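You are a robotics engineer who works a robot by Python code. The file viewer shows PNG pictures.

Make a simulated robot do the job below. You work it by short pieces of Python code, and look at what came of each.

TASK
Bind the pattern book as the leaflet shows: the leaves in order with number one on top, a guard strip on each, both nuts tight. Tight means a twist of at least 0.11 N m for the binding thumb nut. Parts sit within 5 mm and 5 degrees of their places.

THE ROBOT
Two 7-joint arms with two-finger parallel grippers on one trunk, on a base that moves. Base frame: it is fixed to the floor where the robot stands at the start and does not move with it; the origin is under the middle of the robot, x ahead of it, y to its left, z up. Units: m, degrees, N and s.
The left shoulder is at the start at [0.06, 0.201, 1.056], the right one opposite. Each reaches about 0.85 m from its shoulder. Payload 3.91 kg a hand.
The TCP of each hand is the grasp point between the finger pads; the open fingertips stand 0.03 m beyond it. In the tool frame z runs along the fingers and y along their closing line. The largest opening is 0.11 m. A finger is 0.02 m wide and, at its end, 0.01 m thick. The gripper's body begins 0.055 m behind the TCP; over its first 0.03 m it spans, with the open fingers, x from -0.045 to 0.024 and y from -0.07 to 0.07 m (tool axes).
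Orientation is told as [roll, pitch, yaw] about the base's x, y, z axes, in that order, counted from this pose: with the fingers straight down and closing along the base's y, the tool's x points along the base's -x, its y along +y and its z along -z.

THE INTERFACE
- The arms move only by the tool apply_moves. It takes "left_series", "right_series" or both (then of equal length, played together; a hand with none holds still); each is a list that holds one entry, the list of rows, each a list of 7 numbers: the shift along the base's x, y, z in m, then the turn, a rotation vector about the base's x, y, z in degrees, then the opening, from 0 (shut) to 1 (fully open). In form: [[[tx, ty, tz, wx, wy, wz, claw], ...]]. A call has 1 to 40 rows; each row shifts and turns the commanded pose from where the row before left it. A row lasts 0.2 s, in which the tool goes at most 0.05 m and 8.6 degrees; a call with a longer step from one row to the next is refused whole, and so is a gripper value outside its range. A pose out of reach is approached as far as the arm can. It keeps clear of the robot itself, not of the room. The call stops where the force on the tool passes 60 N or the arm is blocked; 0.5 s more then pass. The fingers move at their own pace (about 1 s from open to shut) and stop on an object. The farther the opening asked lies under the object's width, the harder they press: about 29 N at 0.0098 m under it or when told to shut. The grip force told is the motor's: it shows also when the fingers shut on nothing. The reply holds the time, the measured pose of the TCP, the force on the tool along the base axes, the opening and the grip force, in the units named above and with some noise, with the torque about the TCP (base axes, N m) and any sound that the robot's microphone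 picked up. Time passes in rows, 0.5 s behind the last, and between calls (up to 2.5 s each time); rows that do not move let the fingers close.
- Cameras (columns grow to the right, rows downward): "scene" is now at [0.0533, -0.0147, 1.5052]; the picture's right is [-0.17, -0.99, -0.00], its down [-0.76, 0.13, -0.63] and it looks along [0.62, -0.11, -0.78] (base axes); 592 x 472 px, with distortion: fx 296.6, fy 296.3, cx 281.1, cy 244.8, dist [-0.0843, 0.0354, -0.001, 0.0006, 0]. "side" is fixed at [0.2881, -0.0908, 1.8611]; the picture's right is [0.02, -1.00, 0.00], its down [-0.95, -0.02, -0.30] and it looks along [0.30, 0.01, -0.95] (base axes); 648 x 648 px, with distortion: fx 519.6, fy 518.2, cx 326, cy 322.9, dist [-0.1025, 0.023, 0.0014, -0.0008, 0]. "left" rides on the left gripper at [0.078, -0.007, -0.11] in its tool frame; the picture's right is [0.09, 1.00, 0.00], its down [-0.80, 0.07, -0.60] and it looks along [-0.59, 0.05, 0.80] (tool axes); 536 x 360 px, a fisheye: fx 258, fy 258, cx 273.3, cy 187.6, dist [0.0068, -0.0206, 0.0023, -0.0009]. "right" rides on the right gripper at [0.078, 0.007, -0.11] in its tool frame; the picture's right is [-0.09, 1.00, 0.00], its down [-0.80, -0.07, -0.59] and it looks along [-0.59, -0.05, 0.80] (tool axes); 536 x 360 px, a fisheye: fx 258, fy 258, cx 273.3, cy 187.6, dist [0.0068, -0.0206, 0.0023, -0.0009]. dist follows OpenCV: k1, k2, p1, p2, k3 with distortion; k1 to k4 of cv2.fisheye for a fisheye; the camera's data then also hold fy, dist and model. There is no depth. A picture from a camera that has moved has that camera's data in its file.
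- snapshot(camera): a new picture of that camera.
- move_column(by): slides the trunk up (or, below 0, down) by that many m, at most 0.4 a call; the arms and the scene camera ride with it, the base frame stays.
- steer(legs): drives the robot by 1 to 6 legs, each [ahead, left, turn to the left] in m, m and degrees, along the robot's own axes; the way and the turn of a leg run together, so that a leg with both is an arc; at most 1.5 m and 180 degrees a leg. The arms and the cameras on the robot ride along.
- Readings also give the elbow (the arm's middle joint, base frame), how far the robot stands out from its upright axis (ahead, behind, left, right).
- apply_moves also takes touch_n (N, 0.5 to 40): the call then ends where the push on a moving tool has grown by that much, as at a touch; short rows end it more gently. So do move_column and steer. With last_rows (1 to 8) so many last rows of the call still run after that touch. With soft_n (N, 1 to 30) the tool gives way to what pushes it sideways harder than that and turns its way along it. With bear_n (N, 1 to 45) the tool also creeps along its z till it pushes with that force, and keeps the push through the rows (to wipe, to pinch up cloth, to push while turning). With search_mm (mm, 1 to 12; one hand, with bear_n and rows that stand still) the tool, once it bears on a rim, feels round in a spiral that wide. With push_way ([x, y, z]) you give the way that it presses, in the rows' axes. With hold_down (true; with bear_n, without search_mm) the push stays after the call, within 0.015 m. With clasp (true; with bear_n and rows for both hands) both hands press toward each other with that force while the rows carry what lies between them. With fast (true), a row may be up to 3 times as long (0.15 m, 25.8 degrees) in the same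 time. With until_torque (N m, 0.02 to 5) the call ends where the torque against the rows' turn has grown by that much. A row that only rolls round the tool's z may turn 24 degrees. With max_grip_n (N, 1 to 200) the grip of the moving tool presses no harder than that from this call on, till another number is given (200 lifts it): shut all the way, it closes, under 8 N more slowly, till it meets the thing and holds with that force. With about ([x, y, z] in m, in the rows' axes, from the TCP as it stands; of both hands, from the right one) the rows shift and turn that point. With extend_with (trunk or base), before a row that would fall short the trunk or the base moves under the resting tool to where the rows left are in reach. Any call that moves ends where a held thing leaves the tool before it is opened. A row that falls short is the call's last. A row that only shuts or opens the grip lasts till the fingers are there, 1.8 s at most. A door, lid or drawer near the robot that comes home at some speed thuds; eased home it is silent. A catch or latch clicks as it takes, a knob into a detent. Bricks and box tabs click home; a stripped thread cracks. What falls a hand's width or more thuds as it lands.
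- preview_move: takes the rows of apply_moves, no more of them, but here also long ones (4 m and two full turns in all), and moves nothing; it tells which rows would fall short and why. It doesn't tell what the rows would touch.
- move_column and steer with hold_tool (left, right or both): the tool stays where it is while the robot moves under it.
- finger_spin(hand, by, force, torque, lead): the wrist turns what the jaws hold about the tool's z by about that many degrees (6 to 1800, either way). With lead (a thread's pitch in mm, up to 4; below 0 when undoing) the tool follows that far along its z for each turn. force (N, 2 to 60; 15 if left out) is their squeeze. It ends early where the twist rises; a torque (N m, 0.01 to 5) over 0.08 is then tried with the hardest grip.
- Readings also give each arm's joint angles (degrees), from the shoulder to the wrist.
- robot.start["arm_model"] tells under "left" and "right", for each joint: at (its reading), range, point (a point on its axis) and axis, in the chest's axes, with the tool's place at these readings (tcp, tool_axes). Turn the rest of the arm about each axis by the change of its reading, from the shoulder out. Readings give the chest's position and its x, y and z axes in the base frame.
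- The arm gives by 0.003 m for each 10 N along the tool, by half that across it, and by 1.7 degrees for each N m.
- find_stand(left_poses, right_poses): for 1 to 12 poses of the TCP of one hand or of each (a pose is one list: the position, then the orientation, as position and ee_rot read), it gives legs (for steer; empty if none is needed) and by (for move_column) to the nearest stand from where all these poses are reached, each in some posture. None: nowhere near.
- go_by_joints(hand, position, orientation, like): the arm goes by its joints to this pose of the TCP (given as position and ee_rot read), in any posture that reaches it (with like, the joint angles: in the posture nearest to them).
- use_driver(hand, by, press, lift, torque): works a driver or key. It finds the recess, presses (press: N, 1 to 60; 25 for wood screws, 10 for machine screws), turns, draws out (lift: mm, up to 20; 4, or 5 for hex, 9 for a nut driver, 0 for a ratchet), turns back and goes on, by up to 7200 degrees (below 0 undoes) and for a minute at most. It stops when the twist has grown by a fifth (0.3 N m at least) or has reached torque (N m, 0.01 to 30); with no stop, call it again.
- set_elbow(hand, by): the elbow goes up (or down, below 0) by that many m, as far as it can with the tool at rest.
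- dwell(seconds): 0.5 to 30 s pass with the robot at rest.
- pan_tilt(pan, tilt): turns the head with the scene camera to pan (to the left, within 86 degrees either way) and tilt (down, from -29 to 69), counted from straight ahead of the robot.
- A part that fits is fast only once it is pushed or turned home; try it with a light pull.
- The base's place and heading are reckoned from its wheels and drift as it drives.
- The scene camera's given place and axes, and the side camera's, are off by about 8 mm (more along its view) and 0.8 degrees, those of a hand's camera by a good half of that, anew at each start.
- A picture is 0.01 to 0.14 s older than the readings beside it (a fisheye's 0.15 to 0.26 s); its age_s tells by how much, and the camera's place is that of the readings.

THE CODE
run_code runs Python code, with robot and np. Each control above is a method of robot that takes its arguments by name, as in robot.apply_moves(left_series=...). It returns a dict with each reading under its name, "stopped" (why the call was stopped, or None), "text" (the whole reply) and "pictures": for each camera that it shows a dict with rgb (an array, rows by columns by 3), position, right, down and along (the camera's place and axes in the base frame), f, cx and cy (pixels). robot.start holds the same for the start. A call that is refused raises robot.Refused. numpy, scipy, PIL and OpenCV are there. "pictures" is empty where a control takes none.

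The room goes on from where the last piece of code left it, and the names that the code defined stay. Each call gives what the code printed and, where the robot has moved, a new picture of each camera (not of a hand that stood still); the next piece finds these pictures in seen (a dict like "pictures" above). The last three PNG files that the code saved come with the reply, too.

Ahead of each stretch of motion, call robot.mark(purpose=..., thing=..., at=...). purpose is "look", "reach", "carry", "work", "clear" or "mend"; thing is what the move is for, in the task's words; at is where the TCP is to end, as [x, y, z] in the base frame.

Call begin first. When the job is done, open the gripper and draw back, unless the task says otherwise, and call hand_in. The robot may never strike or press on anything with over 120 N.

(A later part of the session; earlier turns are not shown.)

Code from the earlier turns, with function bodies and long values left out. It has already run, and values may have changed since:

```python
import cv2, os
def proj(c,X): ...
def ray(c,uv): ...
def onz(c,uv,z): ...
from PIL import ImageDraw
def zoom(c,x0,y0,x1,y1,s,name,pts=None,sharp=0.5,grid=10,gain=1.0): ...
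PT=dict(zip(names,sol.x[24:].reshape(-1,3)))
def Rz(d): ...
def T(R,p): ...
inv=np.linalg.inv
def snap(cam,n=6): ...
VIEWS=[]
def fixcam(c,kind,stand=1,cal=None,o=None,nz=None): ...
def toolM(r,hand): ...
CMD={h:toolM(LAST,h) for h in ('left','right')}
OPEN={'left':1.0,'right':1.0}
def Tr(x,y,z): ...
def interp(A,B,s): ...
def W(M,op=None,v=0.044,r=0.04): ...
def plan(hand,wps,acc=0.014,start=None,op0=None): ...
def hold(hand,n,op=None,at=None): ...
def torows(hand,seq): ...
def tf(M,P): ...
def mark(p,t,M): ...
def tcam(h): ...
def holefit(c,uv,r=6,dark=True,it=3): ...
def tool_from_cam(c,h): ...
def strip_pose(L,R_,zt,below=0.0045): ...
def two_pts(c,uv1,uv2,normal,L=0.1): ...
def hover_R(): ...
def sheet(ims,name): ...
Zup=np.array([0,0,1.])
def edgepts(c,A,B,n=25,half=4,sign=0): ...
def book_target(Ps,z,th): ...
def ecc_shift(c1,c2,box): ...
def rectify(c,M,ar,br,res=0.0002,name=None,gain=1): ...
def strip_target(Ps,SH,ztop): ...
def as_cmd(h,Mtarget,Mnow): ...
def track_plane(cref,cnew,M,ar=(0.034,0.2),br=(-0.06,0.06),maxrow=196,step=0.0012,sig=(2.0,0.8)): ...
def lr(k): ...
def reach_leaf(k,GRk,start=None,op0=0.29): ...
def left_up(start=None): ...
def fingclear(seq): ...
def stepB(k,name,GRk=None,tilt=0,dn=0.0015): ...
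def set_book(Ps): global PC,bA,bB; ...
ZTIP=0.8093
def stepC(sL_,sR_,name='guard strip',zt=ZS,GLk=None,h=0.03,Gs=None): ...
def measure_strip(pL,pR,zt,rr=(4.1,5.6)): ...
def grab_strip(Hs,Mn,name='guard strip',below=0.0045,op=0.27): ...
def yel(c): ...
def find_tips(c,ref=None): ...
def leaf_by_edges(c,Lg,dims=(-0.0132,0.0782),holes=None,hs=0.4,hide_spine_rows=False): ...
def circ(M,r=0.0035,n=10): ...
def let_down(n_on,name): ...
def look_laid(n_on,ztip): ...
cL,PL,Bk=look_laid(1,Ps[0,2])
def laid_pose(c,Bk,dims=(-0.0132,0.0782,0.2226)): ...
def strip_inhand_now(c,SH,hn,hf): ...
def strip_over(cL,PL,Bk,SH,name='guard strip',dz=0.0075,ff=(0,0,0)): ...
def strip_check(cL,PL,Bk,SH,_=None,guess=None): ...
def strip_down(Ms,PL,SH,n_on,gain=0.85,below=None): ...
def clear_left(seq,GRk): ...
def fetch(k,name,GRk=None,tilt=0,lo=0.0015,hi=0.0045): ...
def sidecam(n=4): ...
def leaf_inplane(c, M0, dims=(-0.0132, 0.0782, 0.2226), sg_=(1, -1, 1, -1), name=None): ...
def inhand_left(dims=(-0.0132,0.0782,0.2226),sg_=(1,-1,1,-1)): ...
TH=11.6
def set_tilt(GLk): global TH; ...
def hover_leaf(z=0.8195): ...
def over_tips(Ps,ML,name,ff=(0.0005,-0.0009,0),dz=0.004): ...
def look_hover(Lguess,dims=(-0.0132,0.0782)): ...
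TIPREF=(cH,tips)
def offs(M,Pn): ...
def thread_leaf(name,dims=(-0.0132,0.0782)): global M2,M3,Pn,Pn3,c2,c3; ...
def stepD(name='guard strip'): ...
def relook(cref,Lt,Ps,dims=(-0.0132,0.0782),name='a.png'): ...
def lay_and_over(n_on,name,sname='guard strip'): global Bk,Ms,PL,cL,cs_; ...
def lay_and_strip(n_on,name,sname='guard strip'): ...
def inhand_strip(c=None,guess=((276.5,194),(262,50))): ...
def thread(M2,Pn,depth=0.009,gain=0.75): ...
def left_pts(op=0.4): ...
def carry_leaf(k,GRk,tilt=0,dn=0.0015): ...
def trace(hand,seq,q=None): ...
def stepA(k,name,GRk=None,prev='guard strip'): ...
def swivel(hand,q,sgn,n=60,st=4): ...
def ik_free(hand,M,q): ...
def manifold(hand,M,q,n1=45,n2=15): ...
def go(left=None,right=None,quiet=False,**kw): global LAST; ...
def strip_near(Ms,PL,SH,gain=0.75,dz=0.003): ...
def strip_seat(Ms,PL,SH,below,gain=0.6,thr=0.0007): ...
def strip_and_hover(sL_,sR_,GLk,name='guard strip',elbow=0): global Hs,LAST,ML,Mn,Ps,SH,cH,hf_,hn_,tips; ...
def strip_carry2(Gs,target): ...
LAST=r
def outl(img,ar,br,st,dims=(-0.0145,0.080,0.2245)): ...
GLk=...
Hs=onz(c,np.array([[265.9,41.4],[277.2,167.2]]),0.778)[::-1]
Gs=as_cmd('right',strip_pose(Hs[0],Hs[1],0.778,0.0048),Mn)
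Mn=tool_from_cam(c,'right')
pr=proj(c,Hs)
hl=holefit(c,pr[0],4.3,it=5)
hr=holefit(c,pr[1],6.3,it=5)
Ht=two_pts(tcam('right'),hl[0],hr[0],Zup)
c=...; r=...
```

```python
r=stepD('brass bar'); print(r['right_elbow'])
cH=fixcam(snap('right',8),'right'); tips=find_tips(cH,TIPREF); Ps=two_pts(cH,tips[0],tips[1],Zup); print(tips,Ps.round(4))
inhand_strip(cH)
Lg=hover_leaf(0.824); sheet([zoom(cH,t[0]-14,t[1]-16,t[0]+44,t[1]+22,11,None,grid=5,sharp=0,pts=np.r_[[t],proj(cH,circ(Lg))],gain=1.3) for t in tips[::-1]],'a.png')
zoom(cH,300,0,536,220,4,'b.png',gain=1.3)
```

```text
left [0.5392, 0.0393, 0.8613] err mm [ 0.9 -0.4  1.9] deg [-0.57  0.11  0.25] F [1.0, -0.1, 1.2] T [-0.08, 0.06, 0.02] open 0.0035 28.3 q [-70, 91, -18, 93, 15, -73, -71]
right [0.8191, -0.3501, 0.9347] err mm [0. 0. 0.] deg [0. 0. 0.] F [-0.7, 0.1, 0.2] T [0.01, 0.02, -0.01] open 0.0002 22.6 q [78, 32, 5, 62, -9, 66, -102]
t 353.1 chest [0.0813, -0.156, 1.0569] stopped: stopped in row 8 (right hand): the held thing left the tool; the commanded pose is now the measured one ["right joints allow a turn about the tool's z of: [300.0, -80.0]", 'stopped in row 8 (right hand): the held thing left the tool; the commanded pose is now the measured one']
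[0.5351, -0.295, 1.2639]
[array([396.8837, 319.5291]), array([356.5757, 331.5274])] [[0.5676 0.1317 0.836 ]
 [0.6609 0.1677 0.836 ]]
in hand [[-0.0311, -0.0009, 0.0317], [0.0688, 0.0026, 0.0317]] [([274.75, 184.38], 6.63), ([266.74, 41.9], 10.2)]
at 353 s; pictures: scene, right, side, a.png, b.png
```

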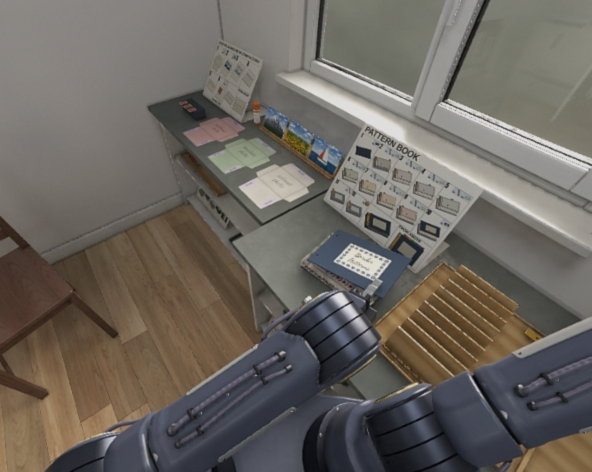

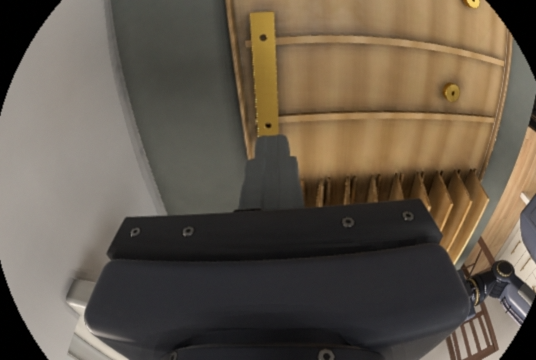

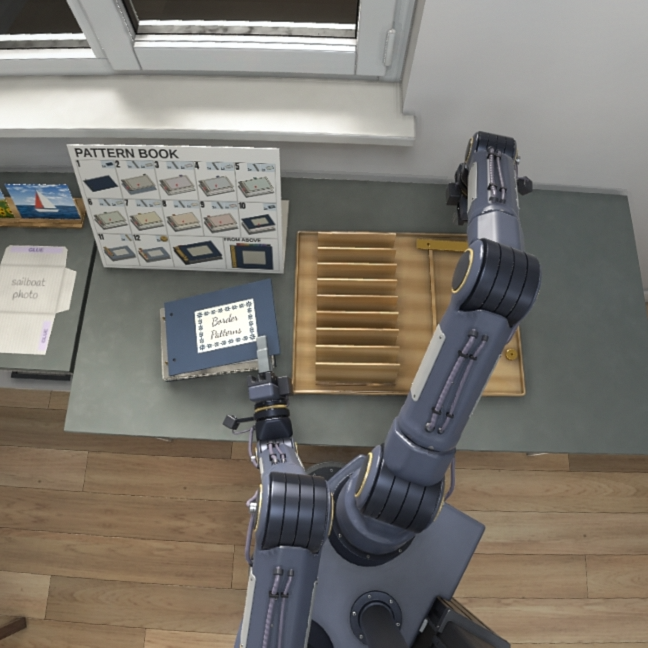

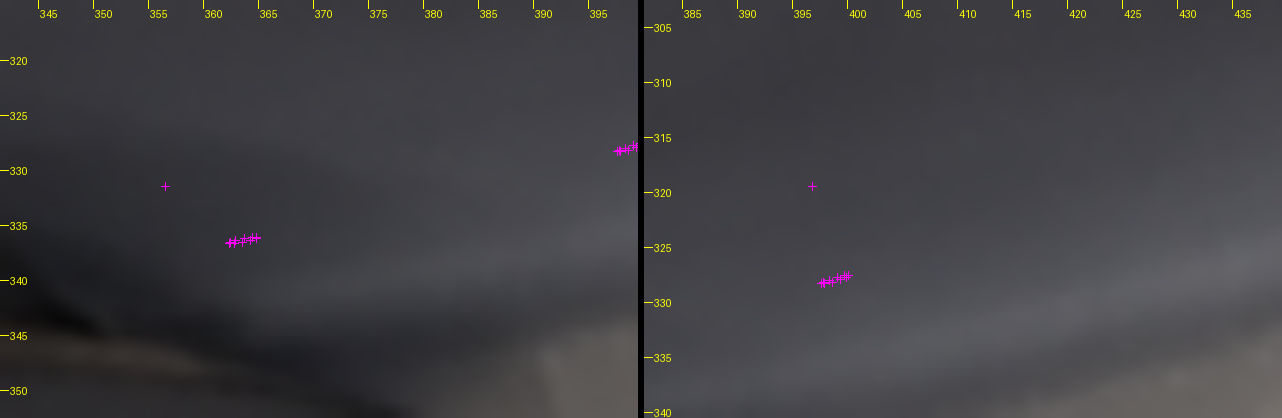

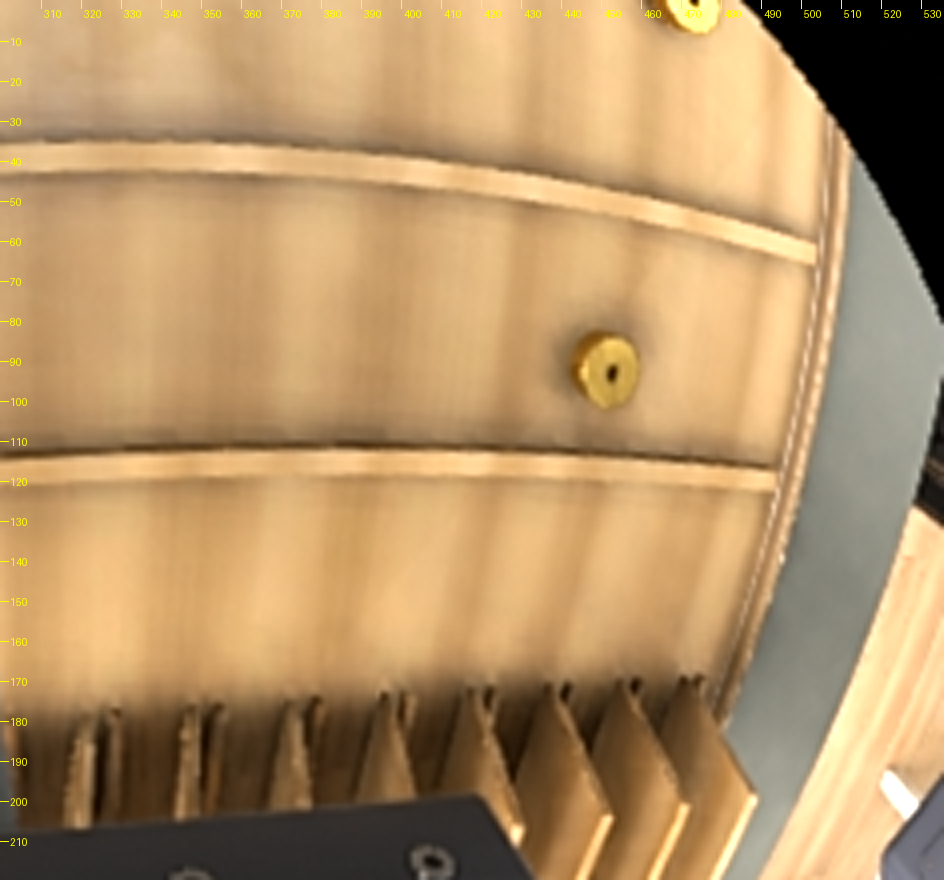

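```python
print(LAST['text'][-400:])
c=fixcam(snap('right'),'right'); Mn=tool_from_cam(c,'right'); pr=proj(c,Hs)
hl=holefit(c,pr[0],3.0,it=5); hr=holefit(c,pr[1],3.6,it=5); print(hl,hr,pr)
H2=onz(c,np.array([hl[0],hr[0]]),0.778); print(H2,Hs,np.linalg.norm(H2[0]-H2[1]))
zoom(c,215,0,305,150,7,'a.png',pts=[hl[0],hr[0]],gain=1.4)
```

```text
, -80.0]
trunk travel left (down, up): [-0.5, 0.09]
robot x, y, heading: [0.0782, -0.1527, 61.2]
stands out: [0.42, 0.287, 0.289, 0.804]
chest position: [0.0813, -0.156, 1.0569]
chest axes: [[0.4824, 0.876, -0.0011], [-0.8759, 0.4824, 0.0029], [0.0031, -0.0005, 1.0]]
head pan, tilt: [-9.6, 50.8]
stopped in row 8 (right hand): the held thing left the tool; the commanded pose is now the measured one
(array([274.2957, 126.7954]), np.float64(4.5023157618819845), np.float64(0.10002211353872265)) (array([262.6777,  37.3103]), np.float64(3.39397661418481), np.float64(0.055062091492253454)) [[274.3374 125.2979]
 [266.0322  38.6038]]
[[ 0.8231 -0.3136  0.778 ]
 [ 0.8276 -0.417   0.778 ]] [[ 0.8229 -0.3155  0.778 ]
 [ 0.8243 -0.4153  0.778 ]] 0.10350998851870083
at 353 s; pictures: a.png
```

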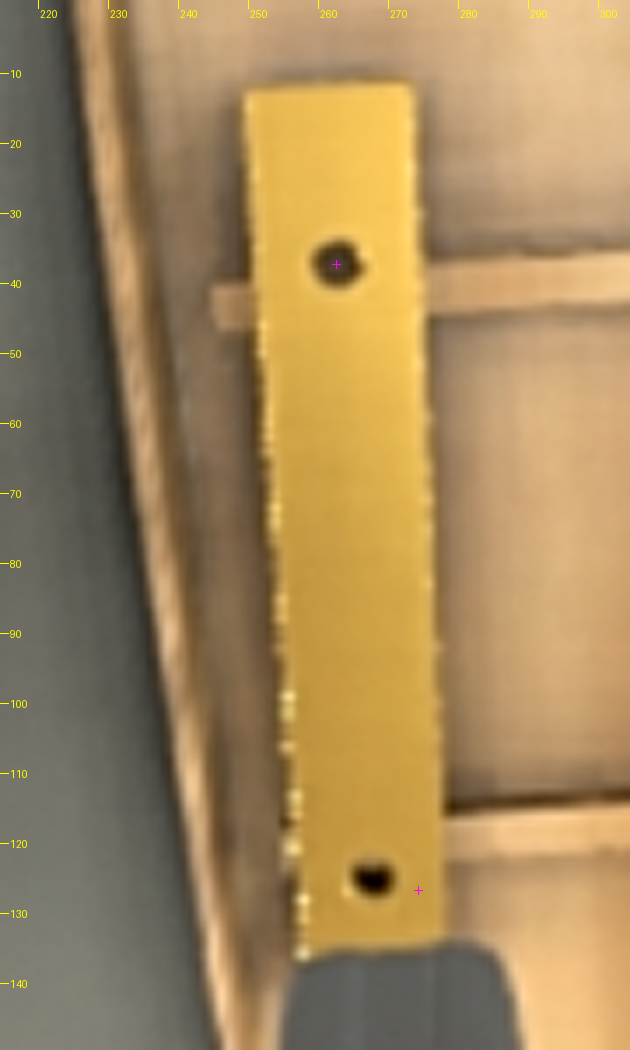

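```python
hl=holefit(c,(267.7,125.3),3.0,it=5); H2=onz(c,np.array([hl[0],hr[0]]),0.778); print(H2,np.linalg.norm(H2[0]-H2[1]))
e=(H2[1]-H2[0]); e/=np.linalg.norm(e); nx=np.cross(Zup,e); print(e,nx)
Mb=T(np.c_[[0,-1,0],[1,0,0],Zup],[0.83,-0.365,0.779])
ar2=(-0.1,0.1); br2=(-0.03,0.04)
im=rectify(c,Mb,ar2,br2,0.0002,gain=1.4); D=ImageDraw.Draw(im)
for b in np.arange(-0.02,0.04,0.01): D.line([0,(br2[1]-b)/0.0002,15,(br2[1]-b)/0.0002],fill=(255,255,0)); D.text((18,(br2[1]-b)/0.0002-5),'%.3f'%(0.83+b),fill=(255,255,0))
for a in np.arange(-0.08,0.1,0.02): D.text(((a-ar2[0])/0.0002,2),'%.3f'%(-0.365-a),fill=(255,255,0))
im.save('a.png')
g=np.asarray(rectify(c,Mb,ar2,br2,0.0002,gain=1.0)).astype(float)
for a in (-0.03,0,0.025,0.068):
    i=int((a-ar2[0])/0.0002); pr_=g[:,i-20:i+20].mean((1,2)); xs=0.83+br2[1]-np.arange(len(pr_))*0.0002
    d=np.gradient(pr_); pk=[j for j in range(2,len(d)-2) if abs(d[j])>0.8 and abs(d[j])>=abs(d[j-1]) and abs(d[j])>abs(d[j+1])]
    print(round(-0.365-a,3),[(round(xs[j],4),round(d[j],1)) for j in pk])
# rim height from the side camera and this one
s1=sidecam(); zoom(s1,400,220,470,260,12,'b.png',pts=proj(s1,np.array([[0.851,y,z] for y in (-0.27,-0.29) for z in (0.767,0.781)])))
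```

```text
[[ 0.8304 -0.316   0.778 ]
 [ 0.8276 -0.417   0.778 ]] 0.10099441841876651
[-0.0286 -0.9996  0.    ] [ 0.9996 -0.0286  0.    ]
-0.335 [(np.float64(0.863), np.float64(-1.2)), (np.float64(0.8602), np.float64(7.8)), (np.float64(0.856), np.float64(-5.8)), (np.float64(0.8516), np.float64(1.6)), (np.float64(0.8456), np.float64(-0.9)), (np.float64(0.8422), np.float64(4.6)), (np.float64(0.8402), np.float64(-1.6)), (np.float64(0.8176), np.float64(-4.2)), (np.float64(0.8154), np.float64(0.9)), (np.float64(0.814), np.float64(0.9)), (np.float64(0.8094), np.float64(1.1)), (np.float64(0.8086), np.float64(1.0))]
-0.365 [(np.float64(0.8644), np.float64(-0.9)), (np.float64(0.863), np.float64(-1.3)), (np.float64(0.8604), np.float64(7.8)), (np.float64(0.8564), np.float64(-4.9)), (np.float64(0.8522), np.float64(1.2)), (np.float64(0.8466), np.float64(-1.0)), (np.float64(0.846), np.float64(-1.0)), (np.float64(0.8444), np.float64(-0.9)), (np.float64(0.8416), np.float64(5.6)), (np.float64(0.8394), np.float64(-1.9)), (np.float64(0.817), np.float64(-5.0)), (np.float64(0.8146), np.float64(1.4)), (np.float64(0.8132), np.float64(1.0)), (np.float64(0.8122), np.float64(0.8)), (np.float64(0.809), np.float64(0.9))]
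-0.39 [(np.float64(0.8654), np.float64(-1.0)), (np.float64(0.8636), np.float64(-1.6)), (np.float64(0.8608), np.float64(6.6)), (np.float64(0.8568), np.float64(-4.7)), (np.float64(0.8524), np.float64(1.8)), (np.float64(0.845), np.float64(-1.2)), (np.float64(0.844), np.float64(-1.5)), (np.float64(0.8428), np.float64(-1.2)), (np.float64(0.8408), np.float64(6.3)), (np.float64(0.8386), np.float64(-1.0)), (np.float64(0.8166), np.float64(-3.7)), (np.float64(0.816), np.float64(-3.8)), (np.float64(0.814), np.float64(1.4)), (np.float64(0.8128), np.float64(1.2)), (np.float64(0.8118), np.float64(0.8)), (np.float64(0.8096), np.float64(0.9)), (np.float64(0.8086), np.float64(0.9)), (np.float64(0.8074), np.float64(0.9))]
-0.433 [(np.float64(0.8656), np.float64(-1.1)), (np.float64(0.865), np.float64(-1.1)), (np.float64(0.8638), np.float64(-1.7)), (np.float64(0.8614), np.float64(8.0)), (np.float64(0.8572), np.float64(-4.0)), (np.float64(0.8532), np.float64(1.8)), (np.float64(0.8442), np.float64(-1.0)), (np.float64(0.8432), np.float64(-1.0)), (np.float64(0.842), np.float64(-1.0)), (np.float64(0.839), np.float64(6.1)), (np.float64(0.8166), np.float64(0.9)), (np.float64(0.815), np.float64(-6.1)), (np.float64(0.813), np.float64(1.2)), (np.float64(0.8118), np.float64(1.5)), (np.float64(0.8108), np.float64(1.3)), (np.float64(0.81), np.float64(0.8))]
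at 353 s; pictures: a.png, b.png
```

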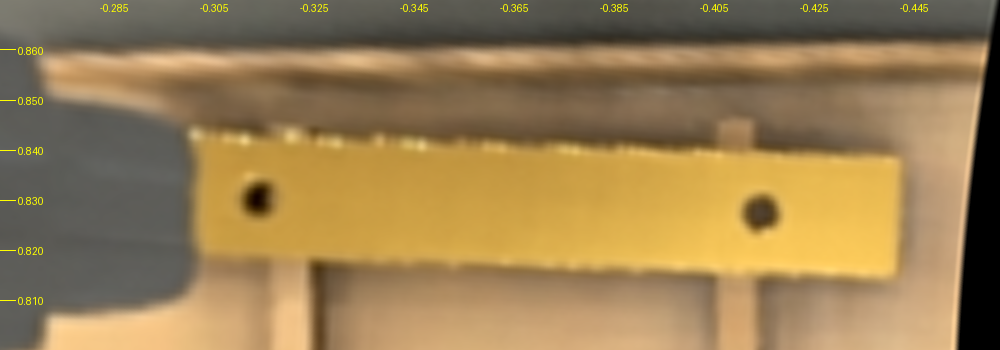

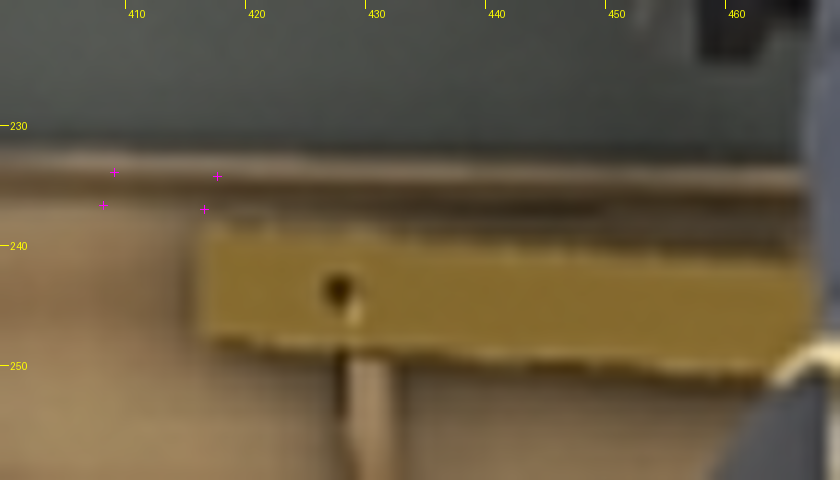

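```python
s0=VIEWS[0]['fit']; print(s0.keys())
s1=sidecam(8)
for nm,b in dict(trayNL=(286,375,315,400),trayNR=(505,375,535,402),trayFL=(290,224,318,240),leaflet=(70,140,200,200),bar=(412,236,440,254)).items():
    try: print(nm,ecc_shift(s0,s1,b))
    except Exception as ex: print(nm,ex)
sheet([zoom(x,400,220,470,260,9,None) for x in (s0,s1)],'a.png')
print(LAST['right_position'],LAST['right_ee_rot'],Mn.round(4))
```

```text
dict_keys(['position', 'right', 'down', 'along', 'f', 'cx', 'cy', 'fy', 'dist', 'model', 'age_s', 'rgb', 'f32'])
trayNL (array([ 5.92, -0.15]), 0.73)
trayNR (array([0.02, 0.06]), 0.996)
trayFL (array([-0.69,  7.25]), 0.535)
leaflet (array([0.01, 0.01]), 0.999)
bar (array([ 0.09, -0.9 ]), 0.657)
[0.8191, -0.3501, 0.9347] [-0.2, 0.2, 90.6] [[ 0.0105 -0.9999  0.005   0.821 ]
 [-0.9999 -0.0105 -0.0048 -0.3514]
 [ 0.0049 -0.005  -1.      0.9336]
 [ 0.      0.      0.      1.    ]]
at 353 s; pictures: a.png
```

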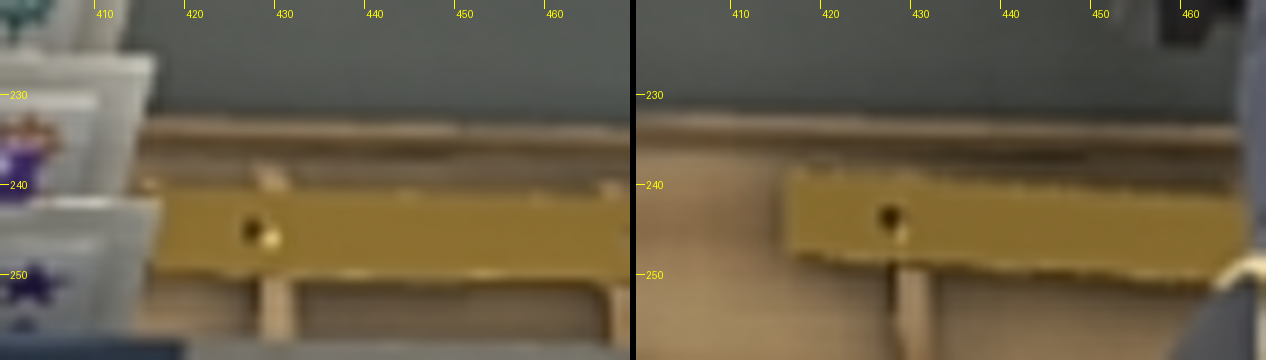

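```python
BL,BR=np.array([0.8261,-0.3155,0.778]),np.array([0.8233,-0.4155,0.778])
OPEN['right']=0.0
def bar_pose(L,R_,below,dy=0.0,yaw_like=None):
    M=strip_pose(L,R_,0.778,below); return M@Tr(0.003,dy,0)
Gb=bar_pose(BL,BR,0.0085,0.0012); Gb=T(Rz(1.0)@Gb[:3,:3],Gb[:3,3])
Mn0=toolM(LAST,'right'); ov=Tr(0,0,0.022)@Gb; mark('mend','brass bar',Gb)
r=go(right=plan('right',[W(Tr(0,0,0.03)@ov,0.27,v=0.035,r=0.01),W(ov,0.27,v=0.015)])+hold('right',1,0.27,at=ov))
def bar_look():
    c=fixcam(snap('right'),'right'); Mn=tool_from_cam(c,'right'); pr=proj(c,[BL,BR]); hs=[]
    g0=c['f32'].mean(2).astype(np.float32)
    for p,r_ in zip(pr,(4.2,6.2)):
        g=cv2.GaussianBlur(g0,(0,0),r_*0.5)-cv2.GaussianBlur(g0,(0,0),r_*1.1); u,v=int(p[0]),int(p[1]); w=-g[v-9:v+10,u-9:u+10]; j,i=np.unravel_index(np.argmax(w),w.shape); hs.append(holefit(c,(u-9+i,v-9+j),r_,it=5))
    Ht=two_pts(tcam('right'),hs[0][0],hs[1][0],Zup); print('holes in tool',(Ht*1000).round(1).tolist(),[(h_[0].round(1).tolist(),round(float(h_[1]),1)) for h_ in hs])
    Mt=T(np.c_[[0,1,0],[1,0,0],[0,0,-1]],[0,0,Ht[0,2]-0.002]); ct=dict(tcam('right'),f32=c['f32'])
    im=rectify(ct,Mt,(-0.04,0.025),(-0.01,0.08),0.0001,gain=1.6); D=ImageDraw.Draw(im)
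    for y in np.arange(-0.035,0.0251,0.005): D.line([(y+0.04)/0.0001,0,(y+0.04)/0.0001,20],fill=(255,255,0)); D.text(((y+0.04)/0.0001+2,20),'%d'%round(y*1000),fill=(255,255,0))
    for y in (-0.0267,-0.01485,0.01485): D.line([(y+0.04)/0.0001,500,(y+0.04)/0.0001,900],fill=(255,0,255))
    im.save('a.png'); return Ht,c
Ht,c=bar_look()
```

```text
left [0.5388, 0.0396, 0.8614] err mm [ 0.5 -0.1  2. ] deg [-0.57  0.11  0.25] F [0.5, -0.3, -0.3] T [-0.09, 0.07, 0.04] open 0.0035 29.3 q [-70, 91, -18, 93, 15, -73, -71]
right [0.8237, -0.3554, 0.8203] err mm [-0.1 -0.9 -1.2] deg [ 0.1 -0.3  0.2] F [0.8, -0.7, -0.7] T [0.02, 0.02, 0.0] open 0.0303 0.0 q [79, 44, 4, 61, -9, 55, -101]
t 355.0 chest [0.0809, -0.1559, 1.0569] stopped: None ["right joints allow a turn about the tool's z of: [300.0, -80.0]"]
holes in tool [[-39.0, -3.7, 42.1], [61.0, -1.4, 42.1]] [([272.0, 184.9], 4.5), ([261.8, 53.4], 6.0)]
at 355 s; pictures: scene, right, side, a.png
```

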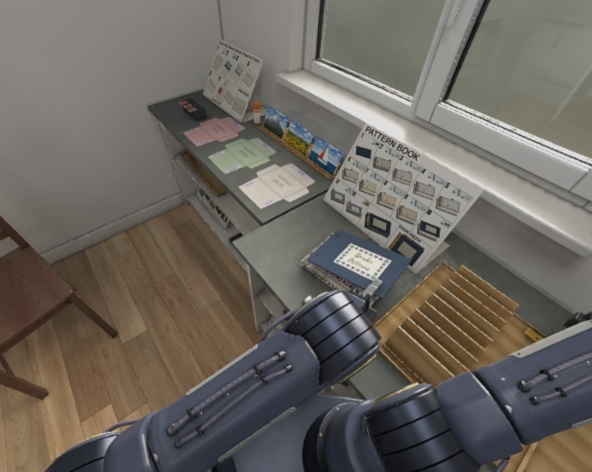

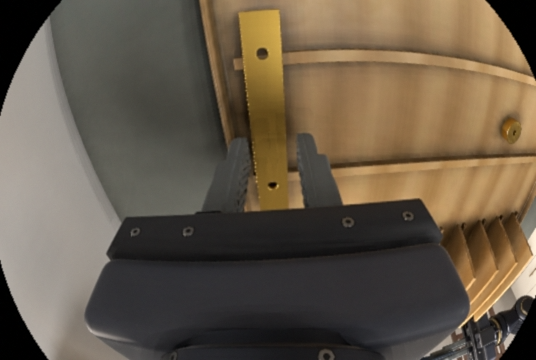

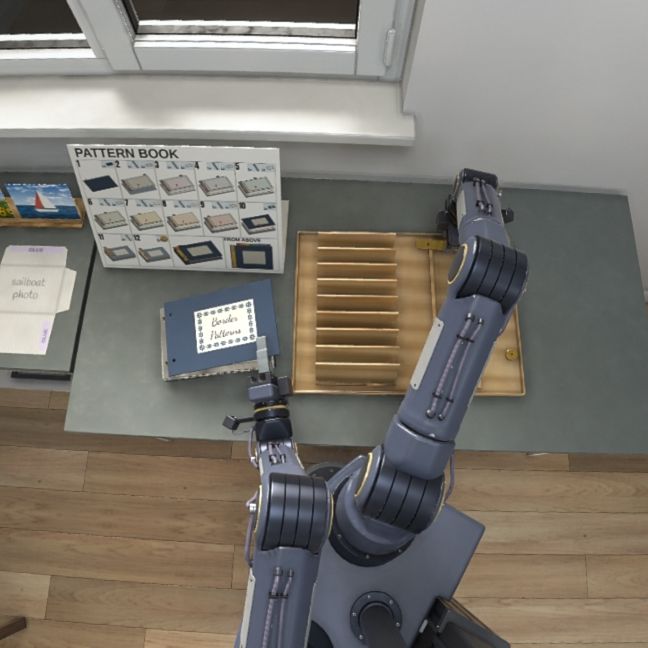

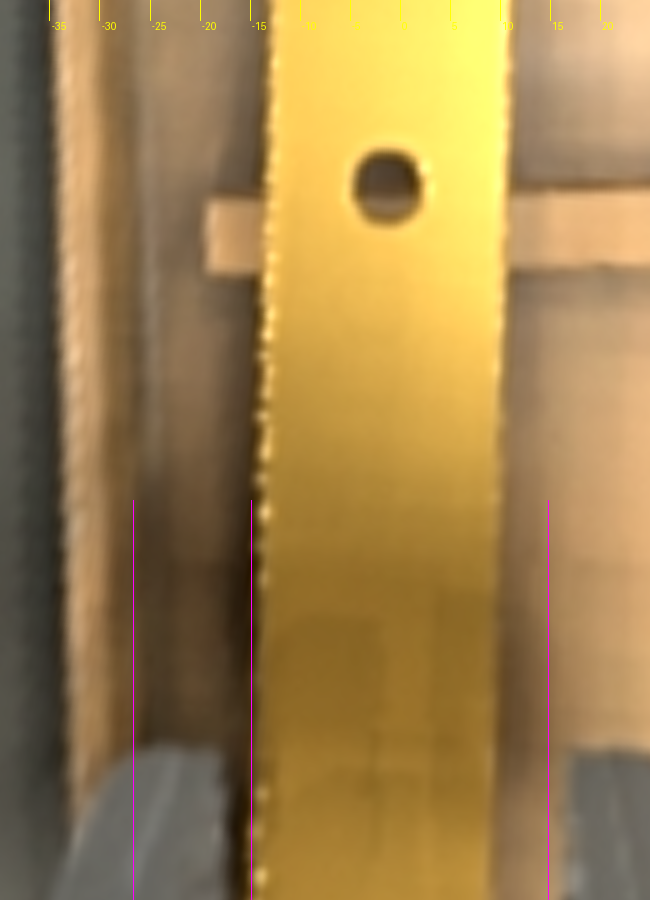

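```python
G1=CMD['right']@Tr(0.0015,-0.0007,0.0105); G2=CMD['right']@Tr(0.0015,-0.0007,0.0212)
r=go(right=[(interp(CMD['right'],G1,0.55),0.27),(G1,0.27)])
Ht,c=bar_look(); yb=np.interp(0,Ht[:,0],Ht[:,1]); print('bar centre at fingers',yb*1000)
if -0.0032<yb<-0.0008:
    G2=CMD['right']@Tr(0,0,Ht[0,2]-0.0208); st=CMD['right']
    r=go(right=[(interp(st,G2,s),0.27) for s in np.linspace(0,1,6)[1:]],touch_n=4)
    if not r['stopped']:
        r=go(right=hold('right',1,0)); c=snap('right'); SH,hn_,hf_=inhand_strip(c,((276.5,198),(262,53))); zoom(c,160,0,380,225,4,'b.png',pts=[hn_,hf_],gain=1.3)
```

```text
left [0.5388, 0.0396, 0.8614] err mm [ 0.5 -0.1  2. ] deg [-0.57  0.11  0.25] F [-0.2, 0.0, -0.3] T [-0.11, 0.05, -0.02] open 0.0035 29.2 q [-70, 91, -18, 93, 15, -73, -71]
right [0.8244, -0.3566, 0.8106] err mm [-0.1 -0.6 -0.4] deg [ 0.1 -0.3  0.2] F [0.7, 0.5, -0.2] T [-0.06, 0.0, 0.02] open 0.0303 0.0 q [79, 45, 4, 61, -9, 54, -101]
t 355.8 chest [0.081, -0.1559, 1.0569] stopped: None ["right joints allow a turn about the tool's z of: [300.0, -80.0]"]
holes in tool [[-40.6, -2.7, 32.8], [59.4, -1.1, 32.8]] [([273.4, 193.7], 4.9), ([261.8, 57.8], 6.5)]
bar centre at fingers -2.0763278518423527
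left [0.5388, 0.0396, 0.8614] err mm [ 0.5 -0.1  2. ] deg [-0.57  0.11  0.25] F [0.1, 0.0, 0.2] T [-0.1, 0.05, -0.01] open 0.0035 29.2 q [-70, 91, -18, 93, 15, -73, -71]
right [0.8247, -0.3569, 0.7984] err mm [ 0.2 -0.9 -0.6] deg [ 0.2 -0.3  0.2] F [-0.1, 0.1, 0.2] T [-0.02, -0.01, -0.01] open 0.0303 0.0 q [79, 47, 4, 60, -9, 53, -101]
t 357.1 chest [0.081, -0.1559, 1.0569] stopped: None ["right joints allow a turn about the tool's z of: [300.0, -80.0]"]
left [0.5388, 0.0396, 0.8614] err mm [ 0.5 -0.1  2. ] deg [-0.57  0.11  0.25] F [0.1, 0.0, 0.5] T [-0.12, 0.08, 0.01] open 0.0035 29.0 q [-70, 91, -18, 93, 15, -73, -71]
right [0.8247, -0.3568, 0.7983] err mm [ 0.2 -0.8 -0.7] deg [ 0.1 -0.2  0.2] F [-0.7, 0.6, 0.1] T [-0.02, -0.03, 0.0] open 0.0229 29.1 q [79, 47, 4, 60, -9, 53, -101]
t 357.9 chest [0.081, -0.1559, 1.0569] stopped: None ['left_mean force: [-0.16, 0.0, 0.04]', 'right_mean force: [-0.03, -0.07, 0.32]', "right joints allow a turn about the tool's z of: [300.0, -80.0]"]
in hand [[-0.0404, 0.0003, 0.0188], [0.0596, 0.0005, 0.0188]] [([277.47, 205.25], 5.1), ([263.81, 60.6], 6.98)]
at 358 s; pictures: scene, right, side, a.png, b.png
```

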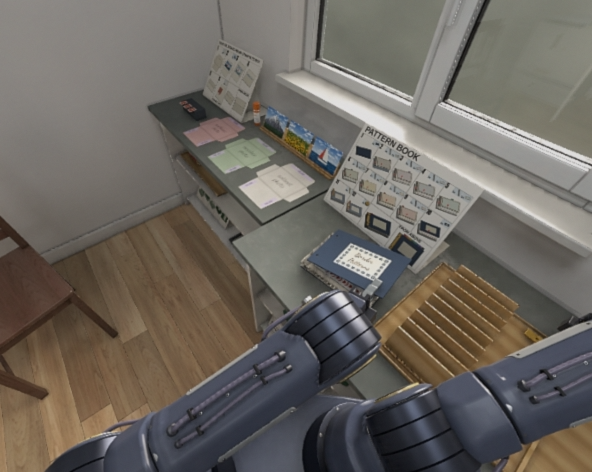

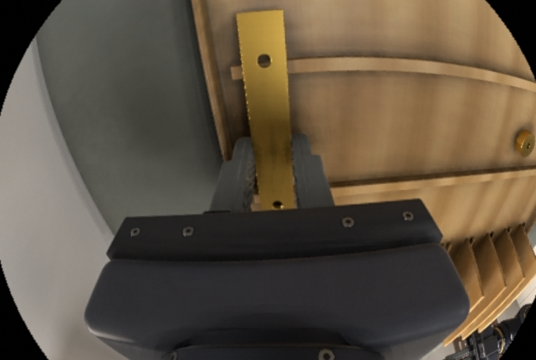

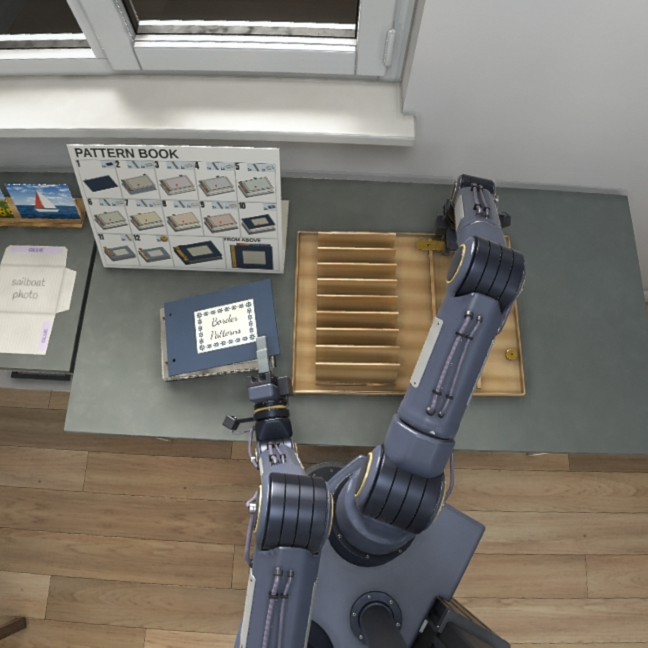

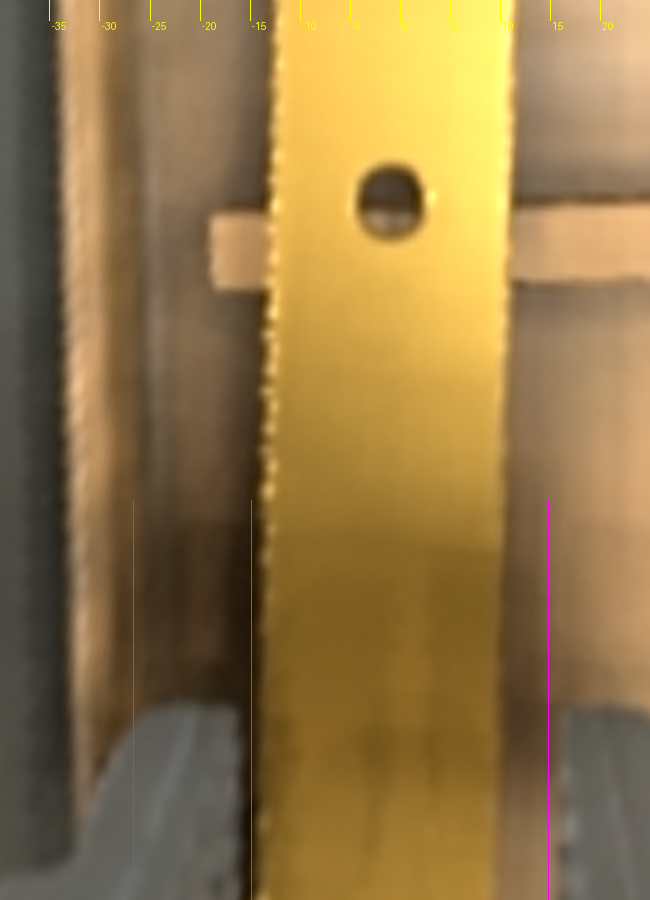

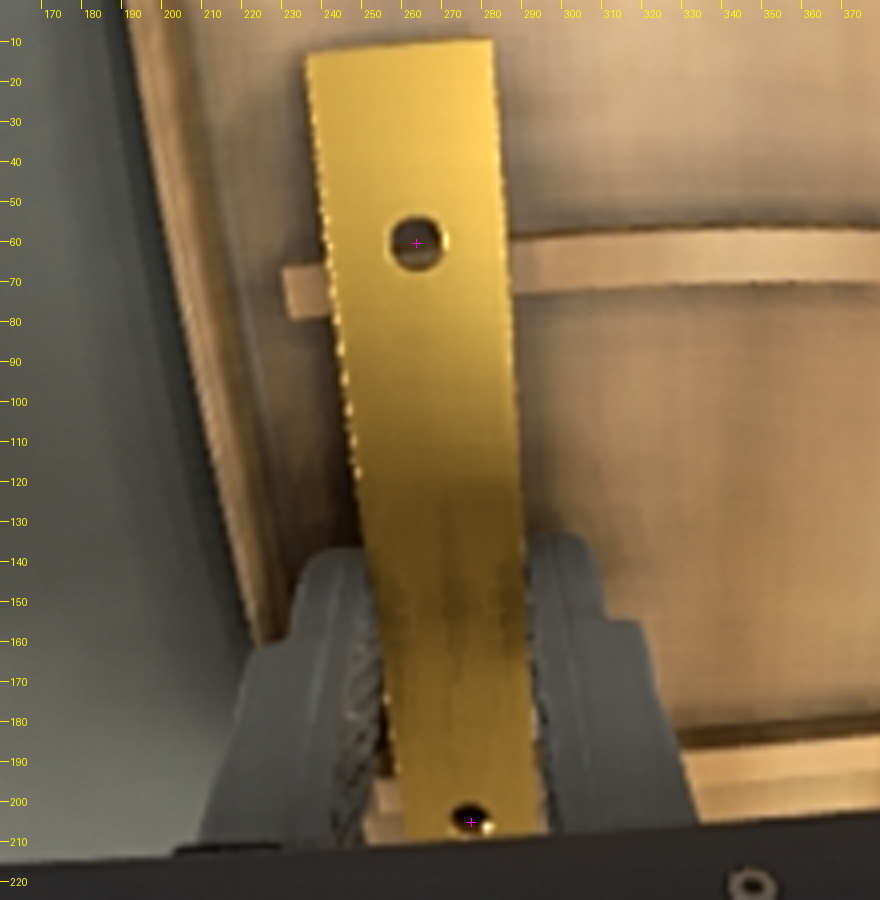

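```python
c_b0=c; st=CMD['right'].copy(); mark('carry','brass bar',hover_R())
r=go(right=[(Tr(0,0,z)@st,0) for z in (0.002,0.006,0.012,0.016)])
c=snap('right'); SH,hn_,hf_=inhand_strip(c,((277,204),(263,60))); print(ecc_shift(c_b0,c,(246,45,282,75)))
zoom(c,160,0,380,225,3,'b.png',pts=[hn_,hf_],gain=1.3); c_b1=c
```

```text
left [0.5388, 0.0396, 0.8614] err mm [ 0.5 -0.1  2. ] deg [-0.57  0.11  0.25] F [0.1, -0.1, -0.3] T [-0.11, 0.03, 0.0] open 0.0035 28.5 q [-70, 91, -18, 93, 15, -73, -71]
right [0.8248, -0.3561, 0.815] err mm [ 0.3 -0.1 -0. ] deg [ 0.1 -0.2  0.2] F [0.8, 0.6, -0.4] T [0.02, -0.02, 0.0] open 0.0229 29.0 q [79, 45, 4, 60, -9, 55, -101]
t 359.0 chest [0.081, -0.1558, 1.0569] stopped: None ["right joints allow a turn about the tool's z of: [300.0, -80.0]"]
in hand [[-0.0404, 0.0004, 0.019], [0.0596, 0.0005, 0.019]] [([277.61, 205.03], 5.24), ([263.76, 60.54], 6.82)]
(array([-0.06, -0.05]), 0.982)
at 359 s; pictures: scene, right, side, b.png
```

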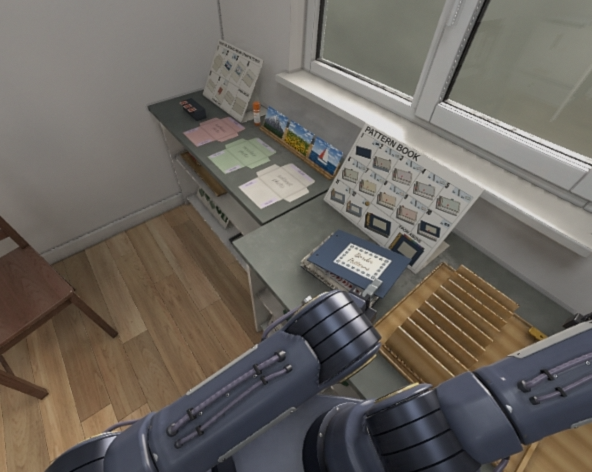

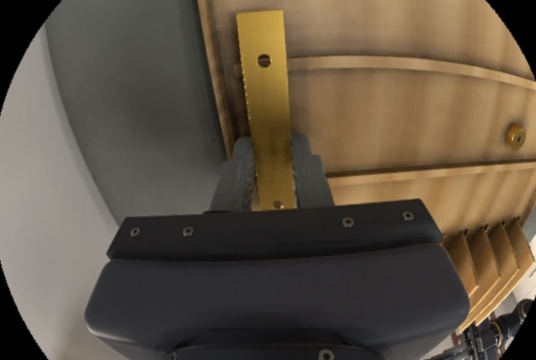

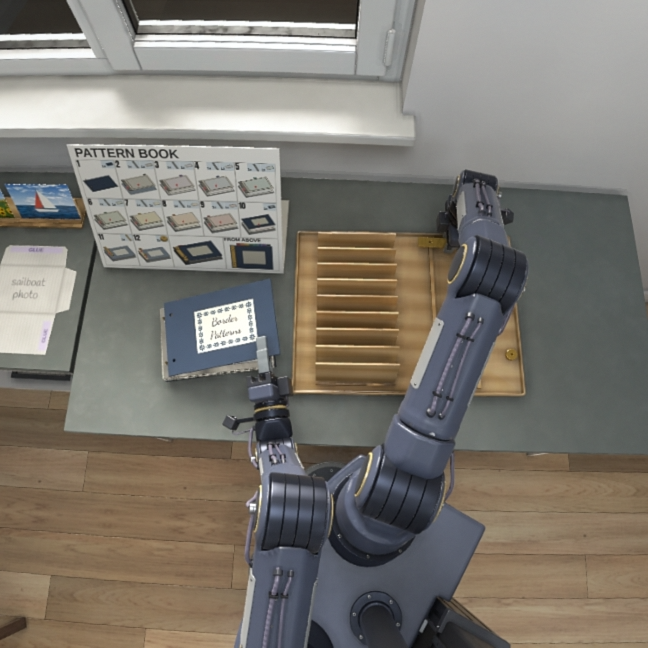

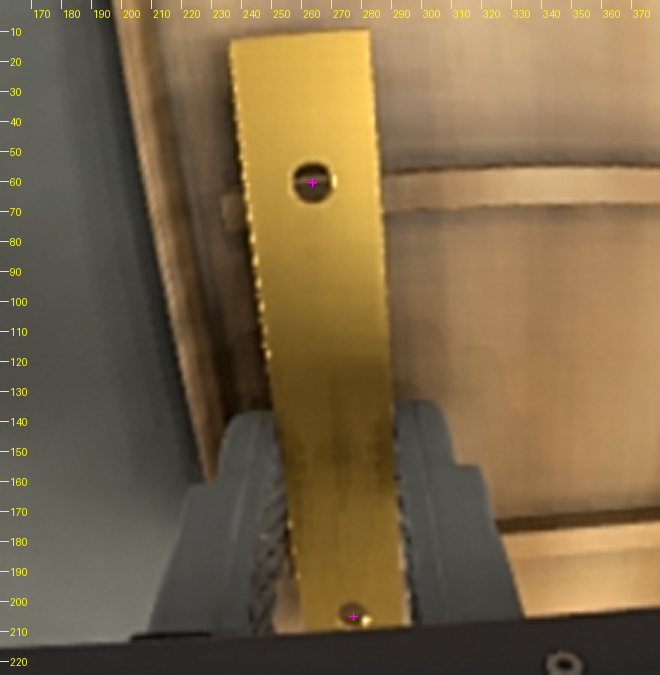

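```python
def carry_gentle(st,target,zc=0.995):
    up_=st.copy(); up_[2,3]=zc-0.02; ov=target.copy(); ov[2,3]=zc-0.01
    mid=interp(up_,ov,0.5); mid[:3,3]=[0.61,-0.07,zc+0.02]
    return plan('right',[W(up_,0,v=0.035,r=0.09),W(mid,0,v=0.04,r=0.1),W(ov,0,v=0.04,r=0.08),W(target,0,v=0.03)],start=st,acc=0.008)
sR=carry_gentle(CMD['right'],hover_R()); p_=robot.preview_move(right_series=[torows('right',sR)]); print(len(sR),p_['text'])
if 'every row' in p_['text']:
    r=go(right=sR+[sR[-1]]*2); print(r['right_elbow'])
    if not r['stopped']:
        cH=fixcam(snap('right',8),'right'); tips=find_tips(cH,TIPREF); Ps=two_pts(cH,tips[0],tips[1],Zup); print(tips,Ps.round(4))
        inhand_strip(cH,((277,204),(263,60)))
        Lg=hover_leaf(0.824); sheet([zoom(cH,t[0]-14,t[1]-16,t[0]+44,t[1]+22,11,None,grid=5,sharp=0,pts=np.r_[[t],proj(cH,circ(Lg))],gain=1.3) for t in tips[::-1]],'a.png')
        zoom(cH,300,0,536,220,4,'b.png',gain=1.3)
```

```text
29 every row is in reach
left [0.5388, 0.0396, 0.8614] err mm [ 0.5 -0.1  2. ] deg [-0.57  0.11  0.25] F [-0.2, 0.1, -0.3] T [-0.13, 0.05, 0.0] open 0.0035 28.8 q [-70, 91, -18, 93, 15, -73, -71]
right [0.5441, 0.2989, 0.8897] err mm [ 1.  -0.1 -1.8] deg [ 0.2   0.03 -0.07] F [-0.4, -0.5, -0.7] T [0.0, -0.01, -0.01] open 0.0229 28.9 q [12, 61, 31, 61, -50, 73, -104]
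t 365.3 chest [0.0806, -0.1537, 1.0558] stopped: None ['left_mean force: [0.43, -0.05, 0.06]', 'right_mean force: [0.1, -0.06, -1.44]', "right joints allow a turn about the tool's z of: [250.0, -70.0]"]
[0.521, 0.0005, 1.1871]
[array([325.877 , 145.9315]), array([325.4063,  29.7222])] [[0.5247 0.2504 0.8105]
 [0.6233 0.2672 0.8105]]
in hand [[-0.0316, 0.0002, 0.009], [0.0683, 0.0025, 0.009]] [([276.59, 204.98], 5.34), ([265.49, 46.34], 9.49)]
at 365 s; pictures: scene, right, side, a.png, b.png
```

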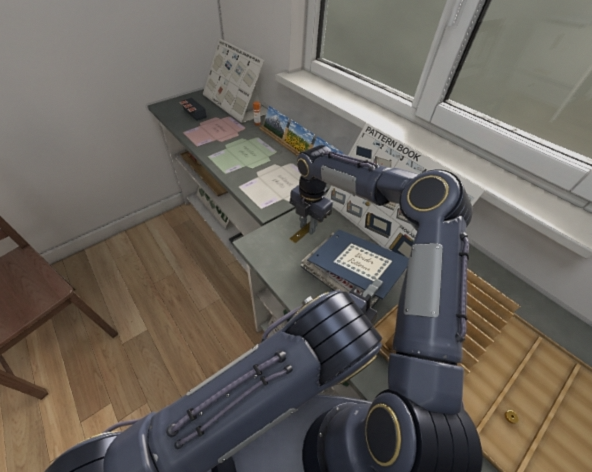

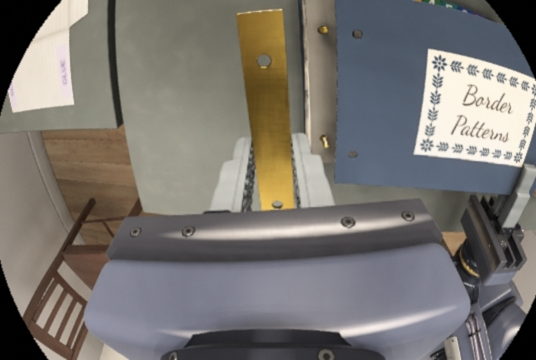

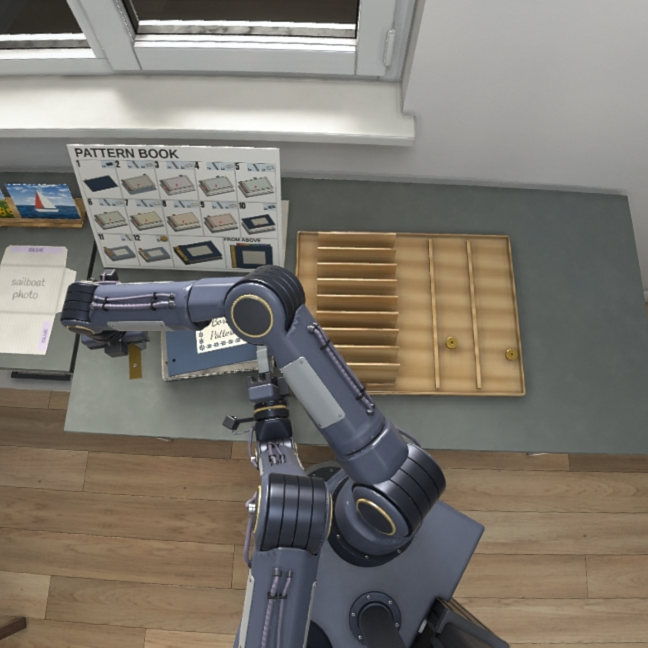

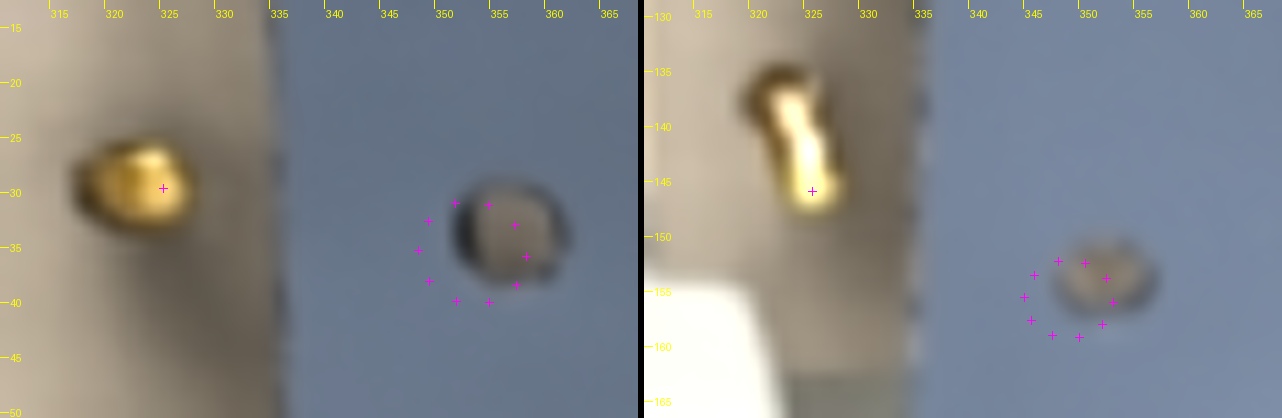

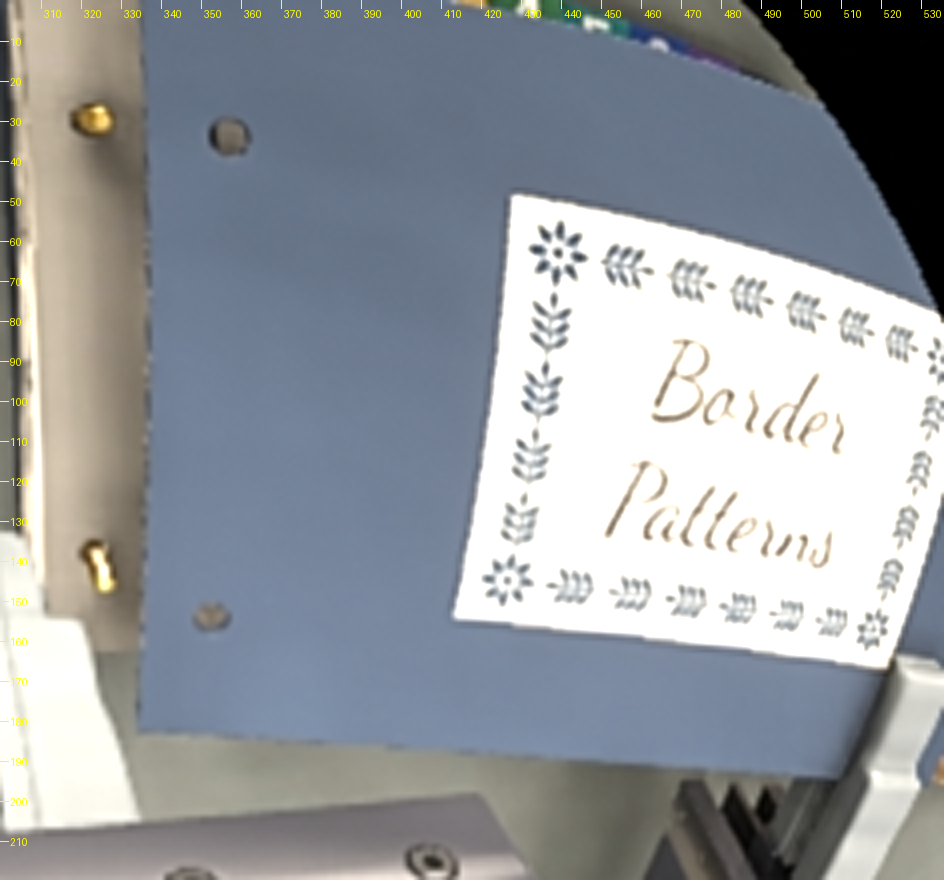

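```python
def blue(c):
    f=c['f32']; b=(f[:,:,2]-f[:,:,0])/(f.sum(2)+30)*600+110; return dict(c,f32=np.repeat(b[:,:,None],3,2).astype(np.float32))
hf=holefit(cH,(357,33.7),5.2,it=5); hn=holefit(cH,(352.5,153.9),4.3,it=5); print(hn,hf)
Hc=two_pts(cH,hn[0],hf[0],Zup); print(Hc.round(4))
cb=blue(cH); Lg=book_target(Hc,Hc[0,2],TH)
E=[edgepts(cb,*tf(Lg,[A,B]),n=40,half=4,sign=s_) for A,B,s_ in (([-0.0145,-0.072,0],[-0.0145,0.07,0],1),([-0.008,-0.0805,0],[0.13,-0.0805,0],-1),([0.05,0.0805,0],[0.135,0.0805,0],1))]
Mi=inv(Lg); o=tf(Mi,cH['position'])[0]
for k,e in enumerate(E):
    v=ray(cH,e)@Mi[:3,:3].T; X=o+v*(-o[2]/v[:,2])[:,None]; u,w=(X[:,1],X[:,0]) if k==0 else (X[:,0],X[:,1]); pf=np.polyfit(u,w,1); print(k,len(e),np.median(w).round(5),pf.round(5),np.std(w-np.polyval(pf,u)).round(5))
zoom(cb,300,0,536,220,4,'b.png',pts=np.concatenate(E))
```

```text
(array([352.5293, 154.1297]), np.float64(4.923224238954843), np.float64(0.06923686529255278)) (array([357.0474,  33.7035]), np.float64(5.444915244254685), np.float64(0.08426200030573729))
[[0.5265 0.2292 0.824 ]
 [0.6249 0.2468 0.824 ]]
0 40 -0.01524 [ 0.0001 -0.0152] 0.00015
1 40 -0.08144 [-0.0134 -0.0808] 0.00023
2 36 0.08217 [-0.0128  0.0835] 0.00144
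at 365 s; pictures: b.png
```

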